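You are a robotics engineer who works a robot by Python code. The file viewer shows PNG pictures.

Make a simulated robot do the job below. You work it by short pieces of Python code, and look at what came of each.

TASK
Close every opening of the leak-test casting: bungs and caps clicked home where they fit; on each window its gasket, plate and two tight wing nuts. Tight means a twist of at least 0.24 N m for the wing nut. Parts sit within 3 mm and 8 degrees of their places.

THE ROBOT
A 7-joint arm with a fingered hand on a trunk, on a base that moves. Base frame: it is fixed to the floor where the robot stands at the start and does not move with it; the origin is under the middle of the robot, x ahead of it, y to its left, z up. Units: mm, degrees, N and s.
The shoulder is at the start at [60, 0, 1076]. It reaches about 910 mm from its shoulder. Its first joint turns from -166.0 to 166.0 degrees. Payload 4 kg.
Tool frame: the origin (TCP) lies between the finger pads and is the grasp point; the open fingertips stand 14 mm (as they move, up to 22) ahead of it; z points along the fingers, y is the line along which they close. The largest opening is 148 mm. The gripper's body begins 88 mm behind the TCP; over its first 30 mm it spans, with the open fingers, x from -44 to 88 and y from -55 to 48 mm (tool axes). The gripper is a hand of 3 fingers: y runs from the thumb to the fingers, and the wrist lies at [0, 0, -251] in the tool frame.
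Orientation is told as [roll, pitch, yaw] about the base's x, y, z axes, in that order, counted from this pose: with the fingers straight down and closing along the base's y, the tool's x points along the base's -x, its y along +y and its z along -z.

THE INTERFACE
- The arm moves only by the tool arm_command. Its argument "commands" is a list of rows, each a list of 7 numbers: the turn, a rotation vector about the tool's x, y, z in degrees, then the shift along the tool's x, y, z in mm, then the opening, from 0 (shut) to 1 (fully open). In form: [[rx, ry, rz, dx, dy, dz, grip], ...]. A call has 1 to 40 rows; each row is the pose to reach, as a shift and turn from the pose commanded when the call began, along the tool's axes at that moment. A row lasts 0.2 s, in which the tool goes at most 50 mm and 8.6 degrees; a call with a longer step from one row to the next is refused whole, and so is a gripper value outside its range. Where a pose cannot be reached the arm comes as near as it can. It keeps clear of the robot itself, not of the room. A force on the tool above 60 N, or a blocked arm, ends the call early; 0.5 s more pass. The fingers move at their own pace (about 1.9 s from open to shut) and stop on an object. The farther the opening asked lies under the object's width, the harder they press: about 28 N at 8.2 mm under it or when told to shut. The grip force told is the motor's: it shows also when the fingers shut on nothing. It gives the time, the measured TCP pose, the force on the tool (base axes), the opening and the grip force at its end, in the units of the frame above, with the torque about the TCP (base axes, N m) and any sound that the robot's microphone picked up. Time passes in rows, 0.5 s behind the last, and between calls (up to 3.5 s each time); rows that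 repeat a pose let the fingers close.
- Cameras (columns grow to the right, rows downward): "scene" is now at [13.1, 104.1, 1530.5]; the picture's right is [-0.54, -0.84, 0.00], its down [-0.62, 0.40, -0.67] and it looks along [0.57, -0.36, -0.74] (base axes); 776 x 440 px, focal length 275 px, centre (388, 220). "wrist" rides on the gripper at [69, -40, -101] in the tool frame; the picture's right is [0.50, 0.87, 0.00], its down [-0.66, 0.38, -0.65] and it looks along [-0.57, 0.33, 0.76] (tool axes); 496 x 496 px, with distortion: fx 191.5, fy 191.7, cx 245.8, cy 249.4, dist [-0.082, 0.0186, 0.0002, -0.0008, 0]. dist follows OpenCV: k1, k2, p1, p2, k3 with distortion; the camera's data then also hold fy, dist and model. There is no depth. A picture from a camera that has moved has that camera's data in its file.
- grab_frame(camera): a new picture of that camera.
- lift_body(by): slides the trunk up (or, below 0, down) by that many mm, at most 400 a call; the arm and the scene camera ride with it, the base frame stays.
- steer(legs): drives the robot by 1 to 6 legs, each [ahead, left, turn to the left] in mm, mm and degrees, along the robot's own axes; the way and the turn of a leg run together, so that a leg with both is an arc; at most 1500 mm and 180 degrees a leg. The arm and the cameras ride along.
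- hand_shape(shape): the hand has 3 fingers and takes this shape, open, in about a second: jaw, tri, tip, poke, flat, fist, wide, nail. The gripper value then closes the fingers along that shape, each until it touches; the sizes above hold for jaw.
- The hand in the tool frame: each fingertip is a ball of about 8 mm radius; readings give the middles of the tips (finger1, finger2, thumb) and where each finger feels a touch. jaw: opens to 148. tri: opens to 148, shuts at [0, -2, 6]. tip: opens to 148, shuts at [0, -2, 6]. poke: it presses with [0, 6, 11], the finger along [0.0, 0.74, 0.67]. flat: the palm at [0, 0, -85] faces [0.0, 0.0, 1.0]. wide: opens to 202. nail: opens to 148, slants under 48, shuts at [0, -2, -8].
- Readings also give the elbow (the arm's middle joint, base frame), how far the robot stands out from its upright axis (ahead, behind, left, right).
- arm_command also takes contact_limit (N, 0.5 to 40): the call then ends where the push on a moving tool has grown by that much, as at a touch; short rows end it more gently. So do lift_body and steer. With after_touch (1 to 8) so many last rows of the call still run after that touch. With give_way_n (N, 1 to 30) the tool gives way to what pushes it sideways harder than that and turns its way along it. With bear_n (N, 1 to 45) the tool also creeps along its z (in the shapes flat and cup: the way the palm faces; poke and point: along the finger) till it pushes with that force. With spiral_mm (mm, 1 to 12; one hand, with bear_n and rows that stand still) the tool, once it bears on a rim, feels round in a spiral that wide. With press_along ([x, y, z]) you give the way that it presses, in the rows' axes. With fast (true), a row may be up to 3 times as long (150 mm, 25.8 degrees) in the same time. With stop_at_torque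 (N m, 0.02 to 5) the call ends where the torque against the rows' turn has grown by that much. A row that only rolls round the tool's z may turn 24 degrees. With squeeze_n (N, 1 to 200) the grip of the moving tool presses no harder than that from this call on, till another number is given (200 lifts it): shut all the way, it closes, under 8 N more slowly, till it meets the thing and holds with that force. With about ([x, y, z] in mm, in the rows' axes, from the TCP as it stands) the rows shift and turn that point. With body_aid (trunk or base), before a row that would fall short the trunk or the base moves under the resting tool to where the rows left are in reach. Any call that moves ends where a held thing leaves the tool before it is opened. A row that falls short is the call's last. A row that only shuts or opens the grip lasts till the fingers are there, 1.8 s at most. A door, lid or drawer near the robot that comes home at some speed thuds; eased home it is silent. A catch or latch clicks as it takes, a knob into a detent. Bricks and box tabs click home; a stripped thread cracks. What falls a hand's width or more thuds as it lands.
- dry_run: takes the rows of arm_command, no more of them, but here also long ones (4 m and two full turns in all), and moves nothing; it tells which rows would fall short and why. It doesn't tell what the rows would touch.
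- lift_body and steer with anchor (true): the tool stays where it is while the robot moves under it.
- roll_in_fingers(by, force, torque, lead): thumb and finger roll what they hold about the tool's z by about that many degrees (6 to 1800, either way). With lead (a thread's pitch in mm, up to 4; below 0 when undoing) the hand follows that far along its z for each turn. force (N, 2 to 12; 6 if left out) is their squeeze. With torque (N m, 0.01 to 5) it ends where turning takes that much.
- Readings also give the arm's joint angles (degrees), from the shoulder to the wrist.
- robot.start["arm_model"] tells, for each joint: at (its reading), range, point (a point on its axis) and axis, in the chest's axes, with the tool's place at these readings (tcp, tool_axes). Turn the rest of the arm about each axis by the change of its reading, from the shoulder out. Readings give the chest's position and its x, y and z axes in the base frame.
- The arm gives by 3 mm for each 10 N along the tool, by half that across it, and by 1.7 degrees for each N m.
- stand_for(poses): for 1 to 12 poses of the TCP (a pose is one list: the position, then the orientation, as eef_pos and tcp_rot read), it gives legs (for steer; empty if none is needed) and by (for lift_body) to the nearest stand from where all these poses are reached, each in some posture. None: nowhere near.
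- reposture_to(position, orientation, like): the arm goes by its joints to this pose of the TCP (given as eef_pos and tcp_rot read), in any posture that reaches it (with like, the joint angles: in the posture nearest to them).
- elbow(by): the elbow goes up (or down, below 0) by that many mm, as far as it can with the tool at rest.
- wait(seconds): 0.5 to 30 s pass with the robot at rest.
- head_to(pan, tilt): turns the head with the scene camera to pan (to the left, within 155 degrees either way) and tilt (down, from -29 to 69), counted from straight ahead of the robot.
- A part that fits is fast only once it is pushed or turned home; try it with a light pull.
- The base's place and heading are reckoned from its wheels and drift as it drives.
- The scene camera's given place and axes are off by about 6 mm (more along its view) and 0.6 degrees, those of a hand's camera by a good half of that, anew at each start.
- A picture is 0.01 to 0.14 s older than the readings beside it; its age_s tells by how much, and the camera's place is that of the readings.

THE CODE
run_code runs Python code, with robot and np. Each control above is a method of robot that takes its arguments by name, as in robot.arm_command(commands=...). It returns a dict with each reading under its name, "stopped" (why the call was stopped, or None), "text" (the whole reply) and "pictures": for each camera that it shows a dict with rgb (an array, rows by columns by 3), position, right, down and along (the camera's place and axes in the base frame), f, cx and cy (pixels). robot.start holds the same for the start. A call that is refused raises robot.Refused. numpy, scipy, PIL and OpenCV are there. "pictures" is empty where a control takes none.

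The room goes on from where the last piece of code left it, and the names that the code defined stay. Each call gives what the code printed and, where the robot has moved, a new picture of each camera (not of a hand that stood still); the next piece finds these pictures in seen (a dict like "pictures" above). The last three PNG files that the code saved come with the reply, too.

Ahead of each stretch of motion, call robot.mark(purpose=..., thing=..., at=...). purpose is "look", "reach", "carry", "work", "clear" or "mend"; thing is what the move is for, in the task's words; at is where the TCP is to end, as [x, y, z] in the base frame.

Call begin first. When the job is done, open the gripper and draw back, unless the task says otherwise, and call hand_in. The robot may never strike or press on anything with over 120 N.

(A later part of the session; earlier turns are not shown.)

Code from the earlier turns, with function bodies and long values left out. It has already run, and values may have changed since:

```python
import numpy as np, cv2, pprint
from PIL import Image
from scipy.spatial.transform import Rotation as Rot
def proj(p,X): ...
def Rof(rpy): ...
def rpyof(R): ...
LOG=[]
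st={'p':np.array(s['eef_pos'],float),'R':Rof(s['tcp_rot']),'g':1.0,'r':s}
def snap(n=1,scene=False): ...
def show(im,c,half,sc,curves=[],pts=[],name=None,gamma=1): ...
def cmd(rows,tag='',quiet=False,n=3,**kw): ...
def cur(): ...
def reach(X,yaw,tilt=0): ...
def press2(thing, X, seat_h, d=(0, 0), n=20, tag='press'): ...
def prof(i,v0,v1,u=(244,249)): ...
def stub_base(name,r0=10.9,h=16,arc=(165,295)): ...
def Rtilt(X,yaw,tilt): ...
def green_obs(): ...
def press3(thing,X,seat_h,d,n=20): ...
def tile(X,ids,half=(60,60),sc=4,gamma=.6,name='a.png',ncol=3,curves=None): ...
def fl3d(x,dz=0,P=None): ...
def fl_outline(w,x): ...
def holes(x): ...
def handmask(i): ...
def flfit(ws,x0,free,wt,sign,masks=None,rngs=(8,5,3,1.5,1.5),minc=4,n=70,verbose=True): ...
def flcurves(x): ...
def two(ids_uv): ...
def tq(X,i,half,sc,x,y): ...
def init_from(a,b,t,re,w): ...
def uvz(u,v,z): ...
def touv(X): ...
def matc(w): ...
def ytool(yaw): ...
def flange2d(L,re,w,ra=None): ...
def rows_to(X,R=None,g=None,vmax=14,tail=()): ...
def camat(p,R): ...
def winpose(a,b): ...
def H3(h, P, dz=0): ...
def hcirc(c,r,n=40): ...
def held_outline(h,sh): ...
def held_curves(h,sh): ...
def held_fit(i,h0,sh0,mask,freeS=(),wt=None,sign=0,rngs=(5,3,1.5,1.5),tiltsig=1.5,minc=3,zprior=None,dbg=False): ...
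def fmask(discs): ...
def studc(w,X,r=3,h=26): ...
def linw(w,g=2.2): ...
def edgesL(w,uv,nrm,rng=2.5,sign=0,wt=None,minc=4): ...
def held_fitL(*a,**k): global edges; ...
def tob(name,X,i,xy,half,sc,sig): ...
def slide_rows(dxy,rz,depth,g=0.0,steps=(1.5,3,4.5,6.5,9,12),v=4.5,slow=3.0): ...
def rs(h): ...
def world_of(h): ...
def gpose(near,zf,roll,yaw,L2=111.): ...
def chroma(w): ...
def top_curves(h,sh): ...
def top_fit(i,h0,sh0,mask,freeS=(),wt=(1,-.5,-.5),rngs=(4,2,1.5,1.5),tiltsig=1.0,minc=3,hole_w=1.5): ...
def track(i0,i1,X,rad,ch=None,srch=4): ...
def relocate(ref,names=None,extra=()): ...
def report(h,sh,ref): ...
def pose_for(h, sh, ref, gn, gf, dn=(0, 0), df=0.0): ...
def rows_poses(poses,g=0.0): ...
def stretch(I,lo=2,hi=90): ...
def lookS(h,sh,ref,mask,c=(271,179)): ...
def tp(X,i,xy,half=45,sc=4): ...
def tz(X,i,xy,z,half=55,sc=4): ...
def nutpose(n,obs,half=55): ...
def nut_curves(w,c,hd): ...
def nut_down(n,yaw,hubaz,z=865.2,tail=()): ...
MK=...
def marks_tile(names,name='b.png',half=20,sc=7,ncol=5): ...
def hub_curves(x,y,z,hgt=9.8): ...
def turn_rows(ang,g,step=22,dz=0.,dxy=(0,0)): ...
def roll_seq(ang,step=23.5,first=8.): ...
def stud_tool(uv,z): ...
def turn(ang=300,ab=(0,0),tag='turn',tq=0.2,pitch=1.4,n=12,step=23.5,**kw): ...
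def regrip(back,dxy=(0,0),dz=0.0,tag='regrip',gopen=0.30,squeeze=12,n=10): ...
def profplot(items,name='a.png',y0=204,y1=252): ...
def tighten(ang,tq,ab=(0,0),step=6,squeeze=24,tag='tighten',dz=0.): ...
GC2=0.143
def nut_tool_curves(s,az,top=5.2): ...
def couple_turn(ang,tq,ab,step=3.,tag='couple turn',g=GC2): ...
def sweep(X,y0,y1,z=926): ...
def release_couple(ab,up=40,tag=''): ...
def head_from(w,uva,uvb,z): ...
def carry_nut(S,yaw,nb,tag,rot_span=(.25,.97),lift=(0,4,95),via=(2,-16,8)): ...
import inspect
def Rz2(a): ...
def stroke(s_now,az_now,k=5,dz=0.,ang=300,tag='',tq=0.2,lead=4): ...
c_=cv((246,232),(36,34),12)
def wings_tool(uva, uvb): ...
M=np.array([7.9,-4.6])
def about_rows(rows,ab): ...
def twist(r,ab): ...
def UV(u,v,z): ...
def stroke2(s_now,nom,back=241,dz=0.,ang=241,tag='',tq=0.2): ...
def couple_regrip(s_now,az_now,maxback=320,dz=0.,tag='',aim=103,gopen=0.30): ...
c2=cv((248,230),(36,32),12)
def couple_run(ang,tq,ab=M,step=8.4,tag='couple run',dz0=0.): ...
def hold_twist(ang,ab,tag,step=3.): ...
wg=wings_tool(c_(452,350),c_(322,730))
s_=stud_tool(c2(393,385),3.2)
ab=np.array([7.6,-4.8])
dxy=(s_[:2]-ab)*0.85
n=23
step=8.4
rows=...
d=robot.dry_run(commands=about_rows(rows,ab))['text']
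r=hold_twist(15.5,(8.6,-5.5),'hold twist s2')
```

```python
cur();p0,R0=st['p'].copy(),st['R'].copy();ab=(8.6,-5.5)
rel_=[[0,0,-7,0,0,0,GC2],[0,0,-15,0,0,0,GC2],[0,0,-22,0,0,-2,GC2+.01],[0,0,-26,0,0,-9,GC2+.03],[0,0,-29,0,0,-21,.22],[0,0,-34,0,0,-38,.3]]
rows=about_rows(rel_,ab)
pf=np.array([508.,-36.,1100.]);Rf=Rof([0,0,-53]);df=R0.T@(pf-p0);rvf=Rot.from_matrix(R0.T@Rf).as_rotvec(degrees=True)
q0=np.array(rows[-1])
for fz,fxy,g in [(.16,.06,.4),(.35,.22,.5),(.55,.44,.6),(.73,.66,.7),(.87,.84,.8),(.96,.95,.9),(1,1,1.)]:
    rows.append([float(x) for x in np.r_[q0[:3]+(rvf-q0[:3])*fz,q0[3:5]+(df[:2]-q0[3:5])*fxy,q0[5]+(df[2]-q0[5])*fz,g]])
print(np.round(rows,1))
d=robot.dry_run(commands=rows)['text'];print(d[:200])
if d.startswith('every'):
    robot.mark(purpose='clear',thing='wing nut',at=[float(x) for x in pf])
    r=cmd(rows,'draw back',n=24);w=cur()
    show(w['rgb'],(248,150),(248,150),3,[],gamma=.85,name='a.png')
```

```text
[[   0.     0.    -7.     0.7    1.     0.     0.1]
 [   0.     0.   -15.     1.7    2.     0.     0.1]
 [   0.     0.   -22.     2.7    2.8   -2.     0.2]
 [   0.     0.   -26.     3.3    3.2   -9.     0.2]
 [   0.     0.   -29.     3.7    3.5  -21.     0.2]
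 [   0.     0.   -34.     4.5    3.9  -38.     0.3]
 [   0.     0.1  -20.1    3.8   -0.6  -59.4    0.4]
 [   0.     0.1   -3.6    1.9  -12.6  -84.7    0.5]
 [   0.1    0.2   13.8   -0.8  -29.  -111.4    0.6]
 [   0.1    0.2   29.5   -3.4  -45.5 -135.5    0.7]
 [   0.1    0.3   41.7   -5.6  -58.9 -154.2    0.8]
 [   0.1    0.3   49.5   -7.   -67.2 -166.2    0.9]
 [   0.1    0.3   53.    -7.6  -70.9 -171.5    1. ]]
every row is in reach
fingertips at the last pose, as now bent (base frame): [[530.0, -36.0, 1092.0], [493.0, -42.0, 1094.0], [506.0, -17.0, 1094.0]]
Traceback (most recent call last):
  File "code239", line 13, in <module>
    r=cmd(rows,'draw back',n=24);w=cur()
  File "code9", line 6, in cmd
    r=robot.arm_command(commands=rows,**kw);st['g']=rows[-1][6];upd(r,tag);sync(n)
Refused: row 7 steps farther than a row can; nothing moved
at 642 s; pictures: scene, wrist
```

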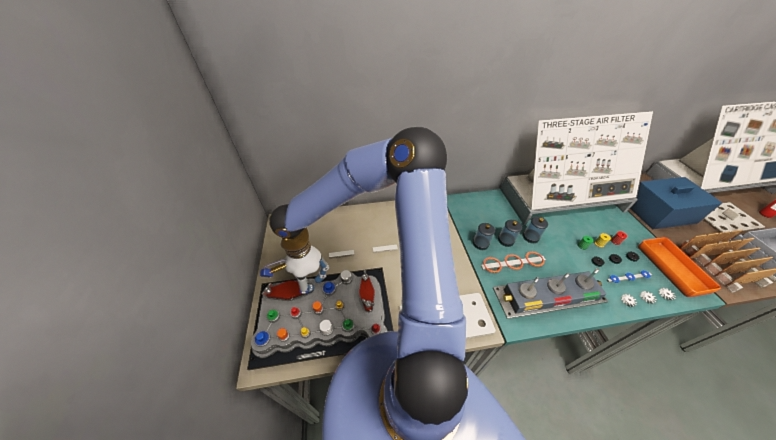

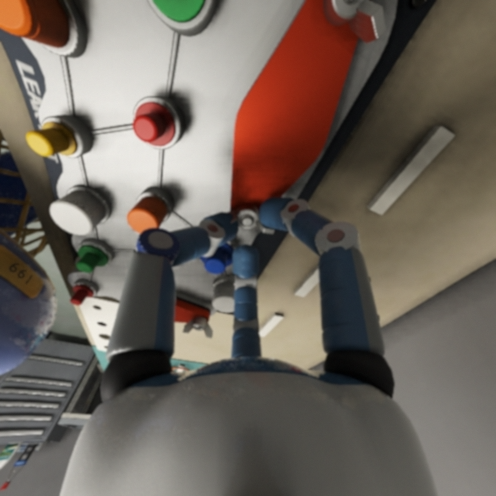

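```python
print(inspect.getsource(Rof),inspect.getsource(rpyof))
R0=np.diag([-1.,1.,-1.])
cur();pS,RS=st['p'].copy(),st['R'].copy();print(pS,rpyof(RS),LOG[-1]['r']['tcp_rot'],np.abs(Rof(LOG[-1]['r']['tcp_rot'])-LOG[-1]['R']).max())
rows=about_rows(rel_,ab)
Rf=Rof([0,0,-55]);df=RS.T@(pf-pS);rvf=Rot.from_matrix(RS.T@Rf).as_rotvec(degrees=True)
q0=np.array(rows[-1])
for fz,fxy,g in [(.16,.06,.4),(.35,.22,.5),(.55,.44,.6),(.73,.66,.7),(.87,.84,.8),(.96,.95,.9),(1,1,1.)]:
    rows.append([float(x) for x in np.r_[q0[:3]+(rvf-q0[:3])*fz,q0[3:5]+(df[:2]-q0[3:5])*fxy,q0[5]+(df[2]-q0[5])*fz,g]])
print(np.round(rows,1));print(robot.dry_run(commands=rows)['text'])
```

```text
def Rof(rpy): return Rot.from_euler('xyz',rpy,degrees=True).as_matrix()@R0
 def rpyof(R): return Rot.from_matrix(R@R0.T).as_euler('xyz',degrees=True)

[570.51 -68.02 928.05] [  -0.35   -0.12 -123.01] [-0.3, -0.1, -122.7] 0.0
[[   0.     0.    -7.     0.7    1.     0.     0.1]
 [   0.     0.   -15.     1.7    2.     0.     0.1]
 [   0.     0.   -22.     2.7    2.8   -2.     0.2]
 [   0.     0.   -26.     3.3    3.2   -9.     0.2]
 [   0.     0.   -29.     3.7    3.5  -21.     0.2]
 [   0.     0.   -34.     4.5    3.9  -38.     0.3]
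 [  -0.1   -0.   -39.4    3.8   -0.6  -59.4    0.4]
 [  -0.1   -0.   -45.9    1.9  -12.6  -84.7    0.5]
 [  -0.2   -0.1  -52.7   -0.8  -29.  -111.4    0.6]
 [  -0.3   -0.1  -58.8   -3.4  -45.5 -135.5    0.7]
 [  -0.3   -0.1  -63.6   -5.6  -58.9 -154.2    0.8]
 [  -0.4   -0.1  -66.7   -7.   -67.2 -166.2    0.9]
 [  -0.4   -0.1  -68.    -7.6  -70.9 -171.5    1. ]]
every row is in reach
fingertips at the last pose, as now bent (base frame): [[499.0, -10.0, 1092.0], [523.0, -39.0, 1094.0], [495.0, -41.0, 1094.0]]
at 642 s; pictures: scene, wrist
```

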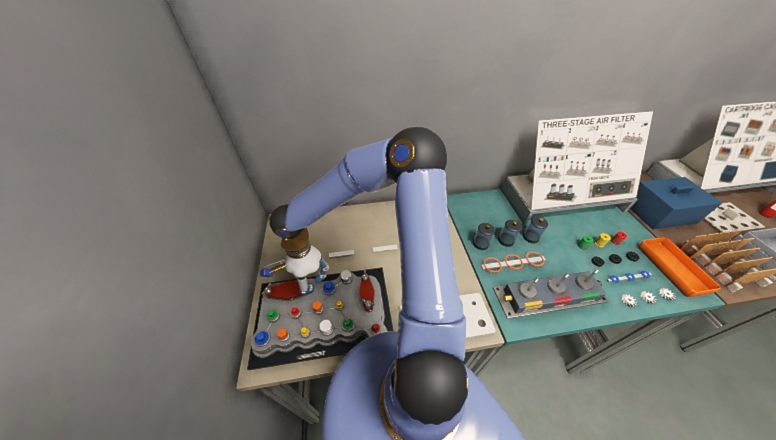

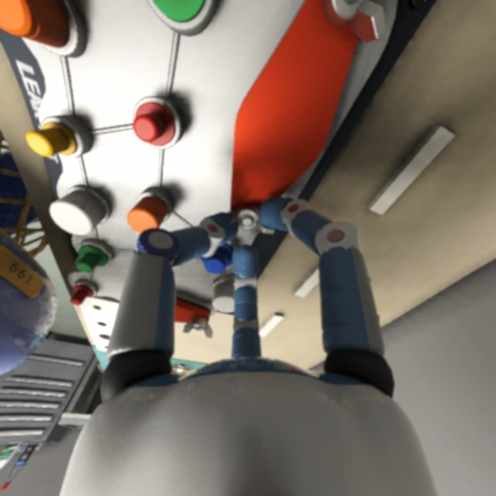

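```python
robot.mark(purpose='clear',thing='wing nut',at=[float(x) for x in pf])
r=cmd(rows,'draw back',n=24);w=cur()
show(w['rgb'],(248,140),(220,130),3,[],gamma=.9,name='a.png')
```

```text
#239 t=644.7 eef_pos=[508.9, -30.8, 1097.3] tcp_rot=[0.3, -0.2, -55.1] wrist_force=[0.1, 0.9, 0.2] torque=[0.02, 0.0, -0.01] opening=99.4 gripper_force=0.0 | stopped: None
    fingertips: [[49.9, 29.3, 5.7], [-51.5, 28.3, 6.3], [-0.4, -59.6, 6.2]]
    joint angles: [-126.7, -40.8, -82.4, 116.6, -42.5, 74.7, 25.2]
    joints allow a turn about the tool's z of: [180.0, -220.0]
    cam-tcp [ 509.54  -29.88 1097.21] [  0.2   -0.06 -55.26]
at 645 s; pictures: scene, wrist, a.png
```

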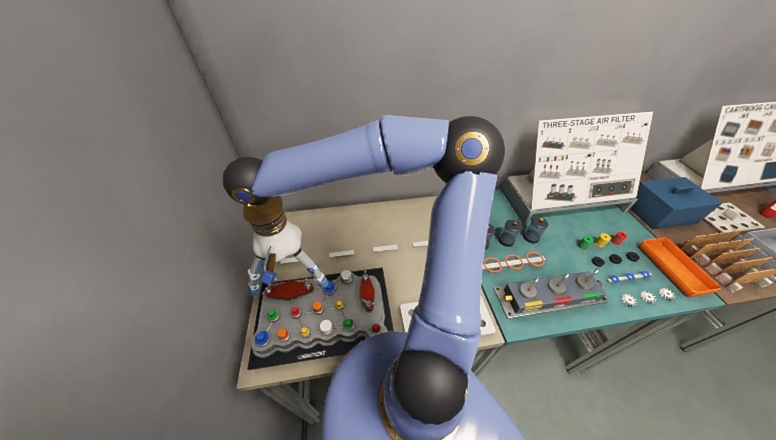

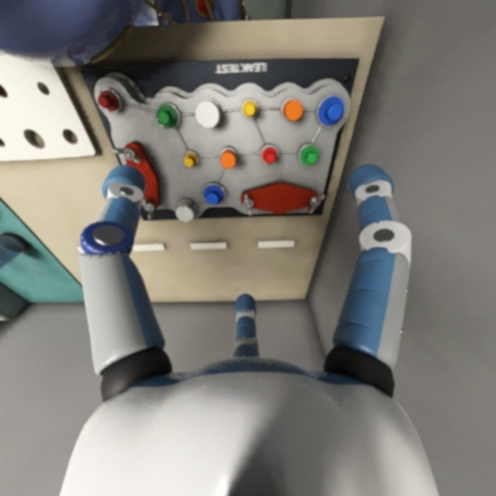

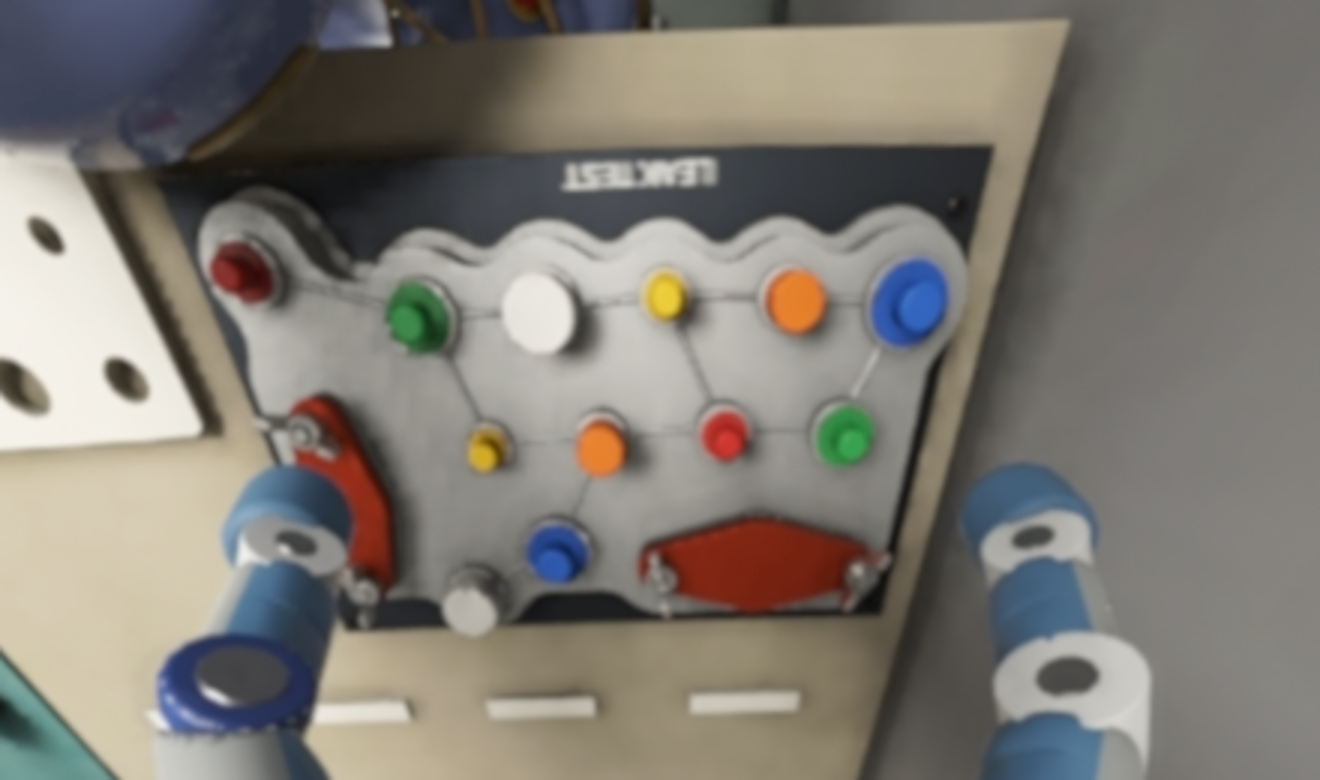

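```python
w=snap(30);w=cur()
ims=[]
for n,hd in (('s1',124.5),('s2',164.3),('s3',151.6),('s4',34.7)):
    X=MK[n][0];c=np.round(proj(w,X)[0]);I=show(w['rgb'],c,20,7,nut_curves(w,X-[0,0,3.5],hd)[2:],gamma=.8).copy();cv2.putText(I,n,(4,18),0,.7,(0,255,255),2);ims.append(I)
Image.fromarray(np.hstack(ims)).save('a.png')
cs=marks_tile(['A','B','C','D','E','F','G','H','a','b','c','d'],half=20,sc=6,ncol=6)
ims=[robot.grab_frame(camera='scene')['pictures']['scene']['rgb'] for _ in range(10)];S_=np.mean(ims,0).round().astype(np.uint8)
show(S_,(380,290),(170,110),4,[],gamma=.9,name='c.png')
```

```text
at 645 s; pictures: a.png, b.png, c.png
```

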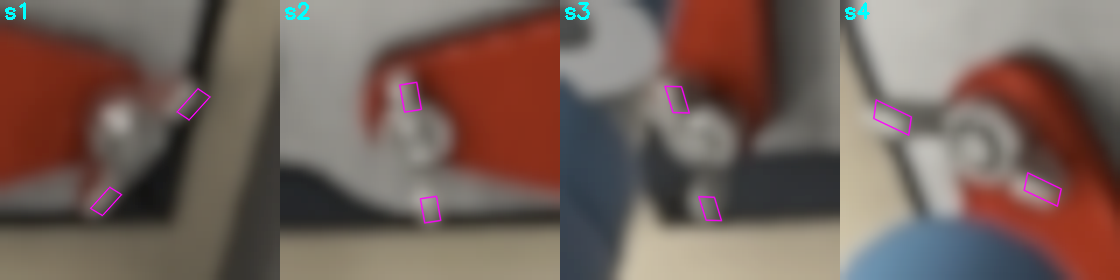

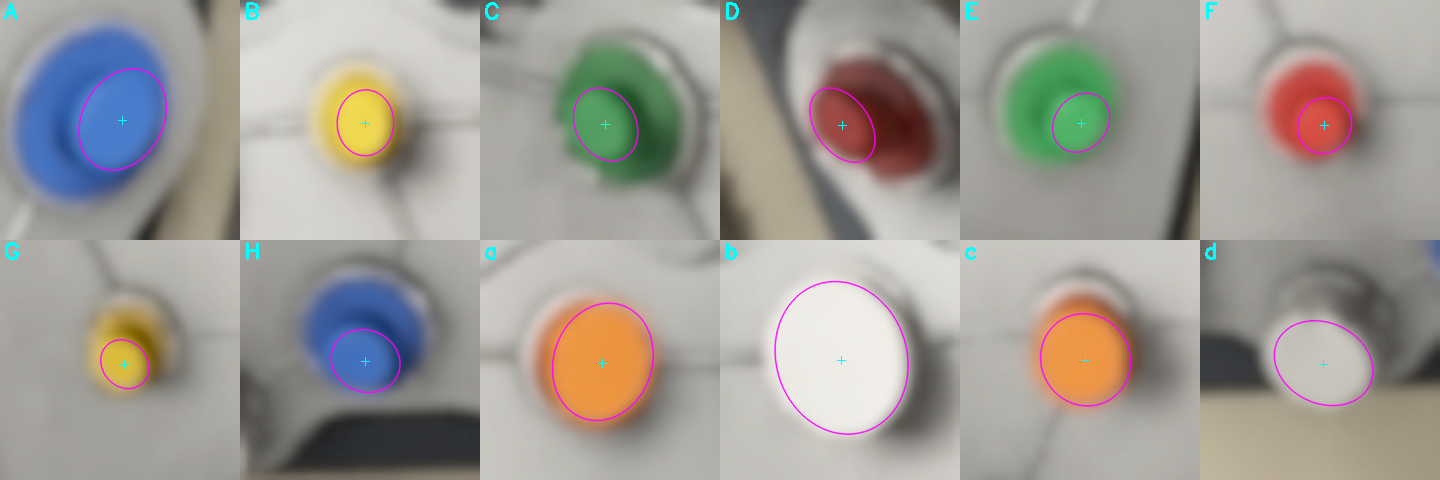

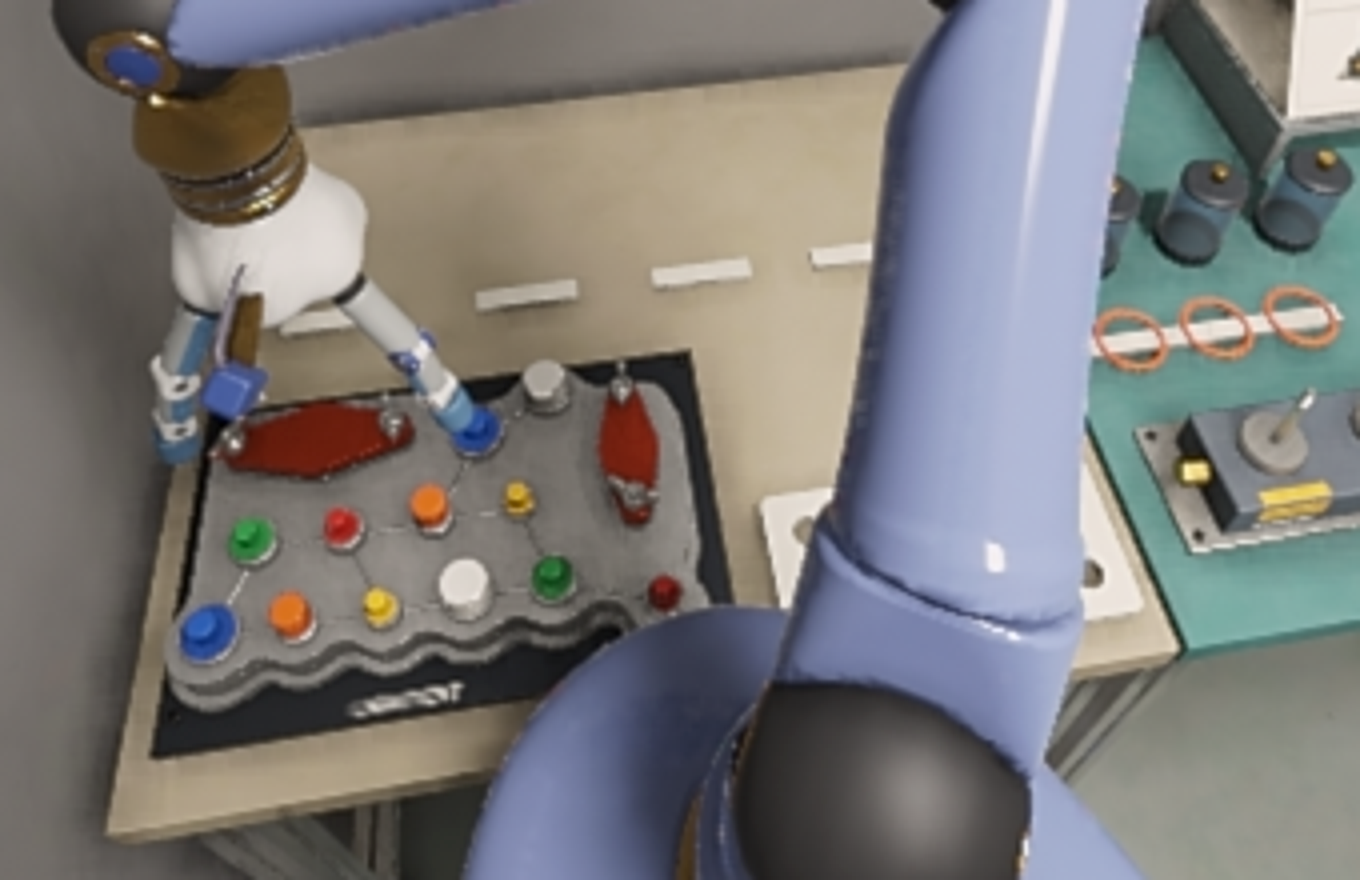

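Request:
hand_in()

```text
Handed in.
```

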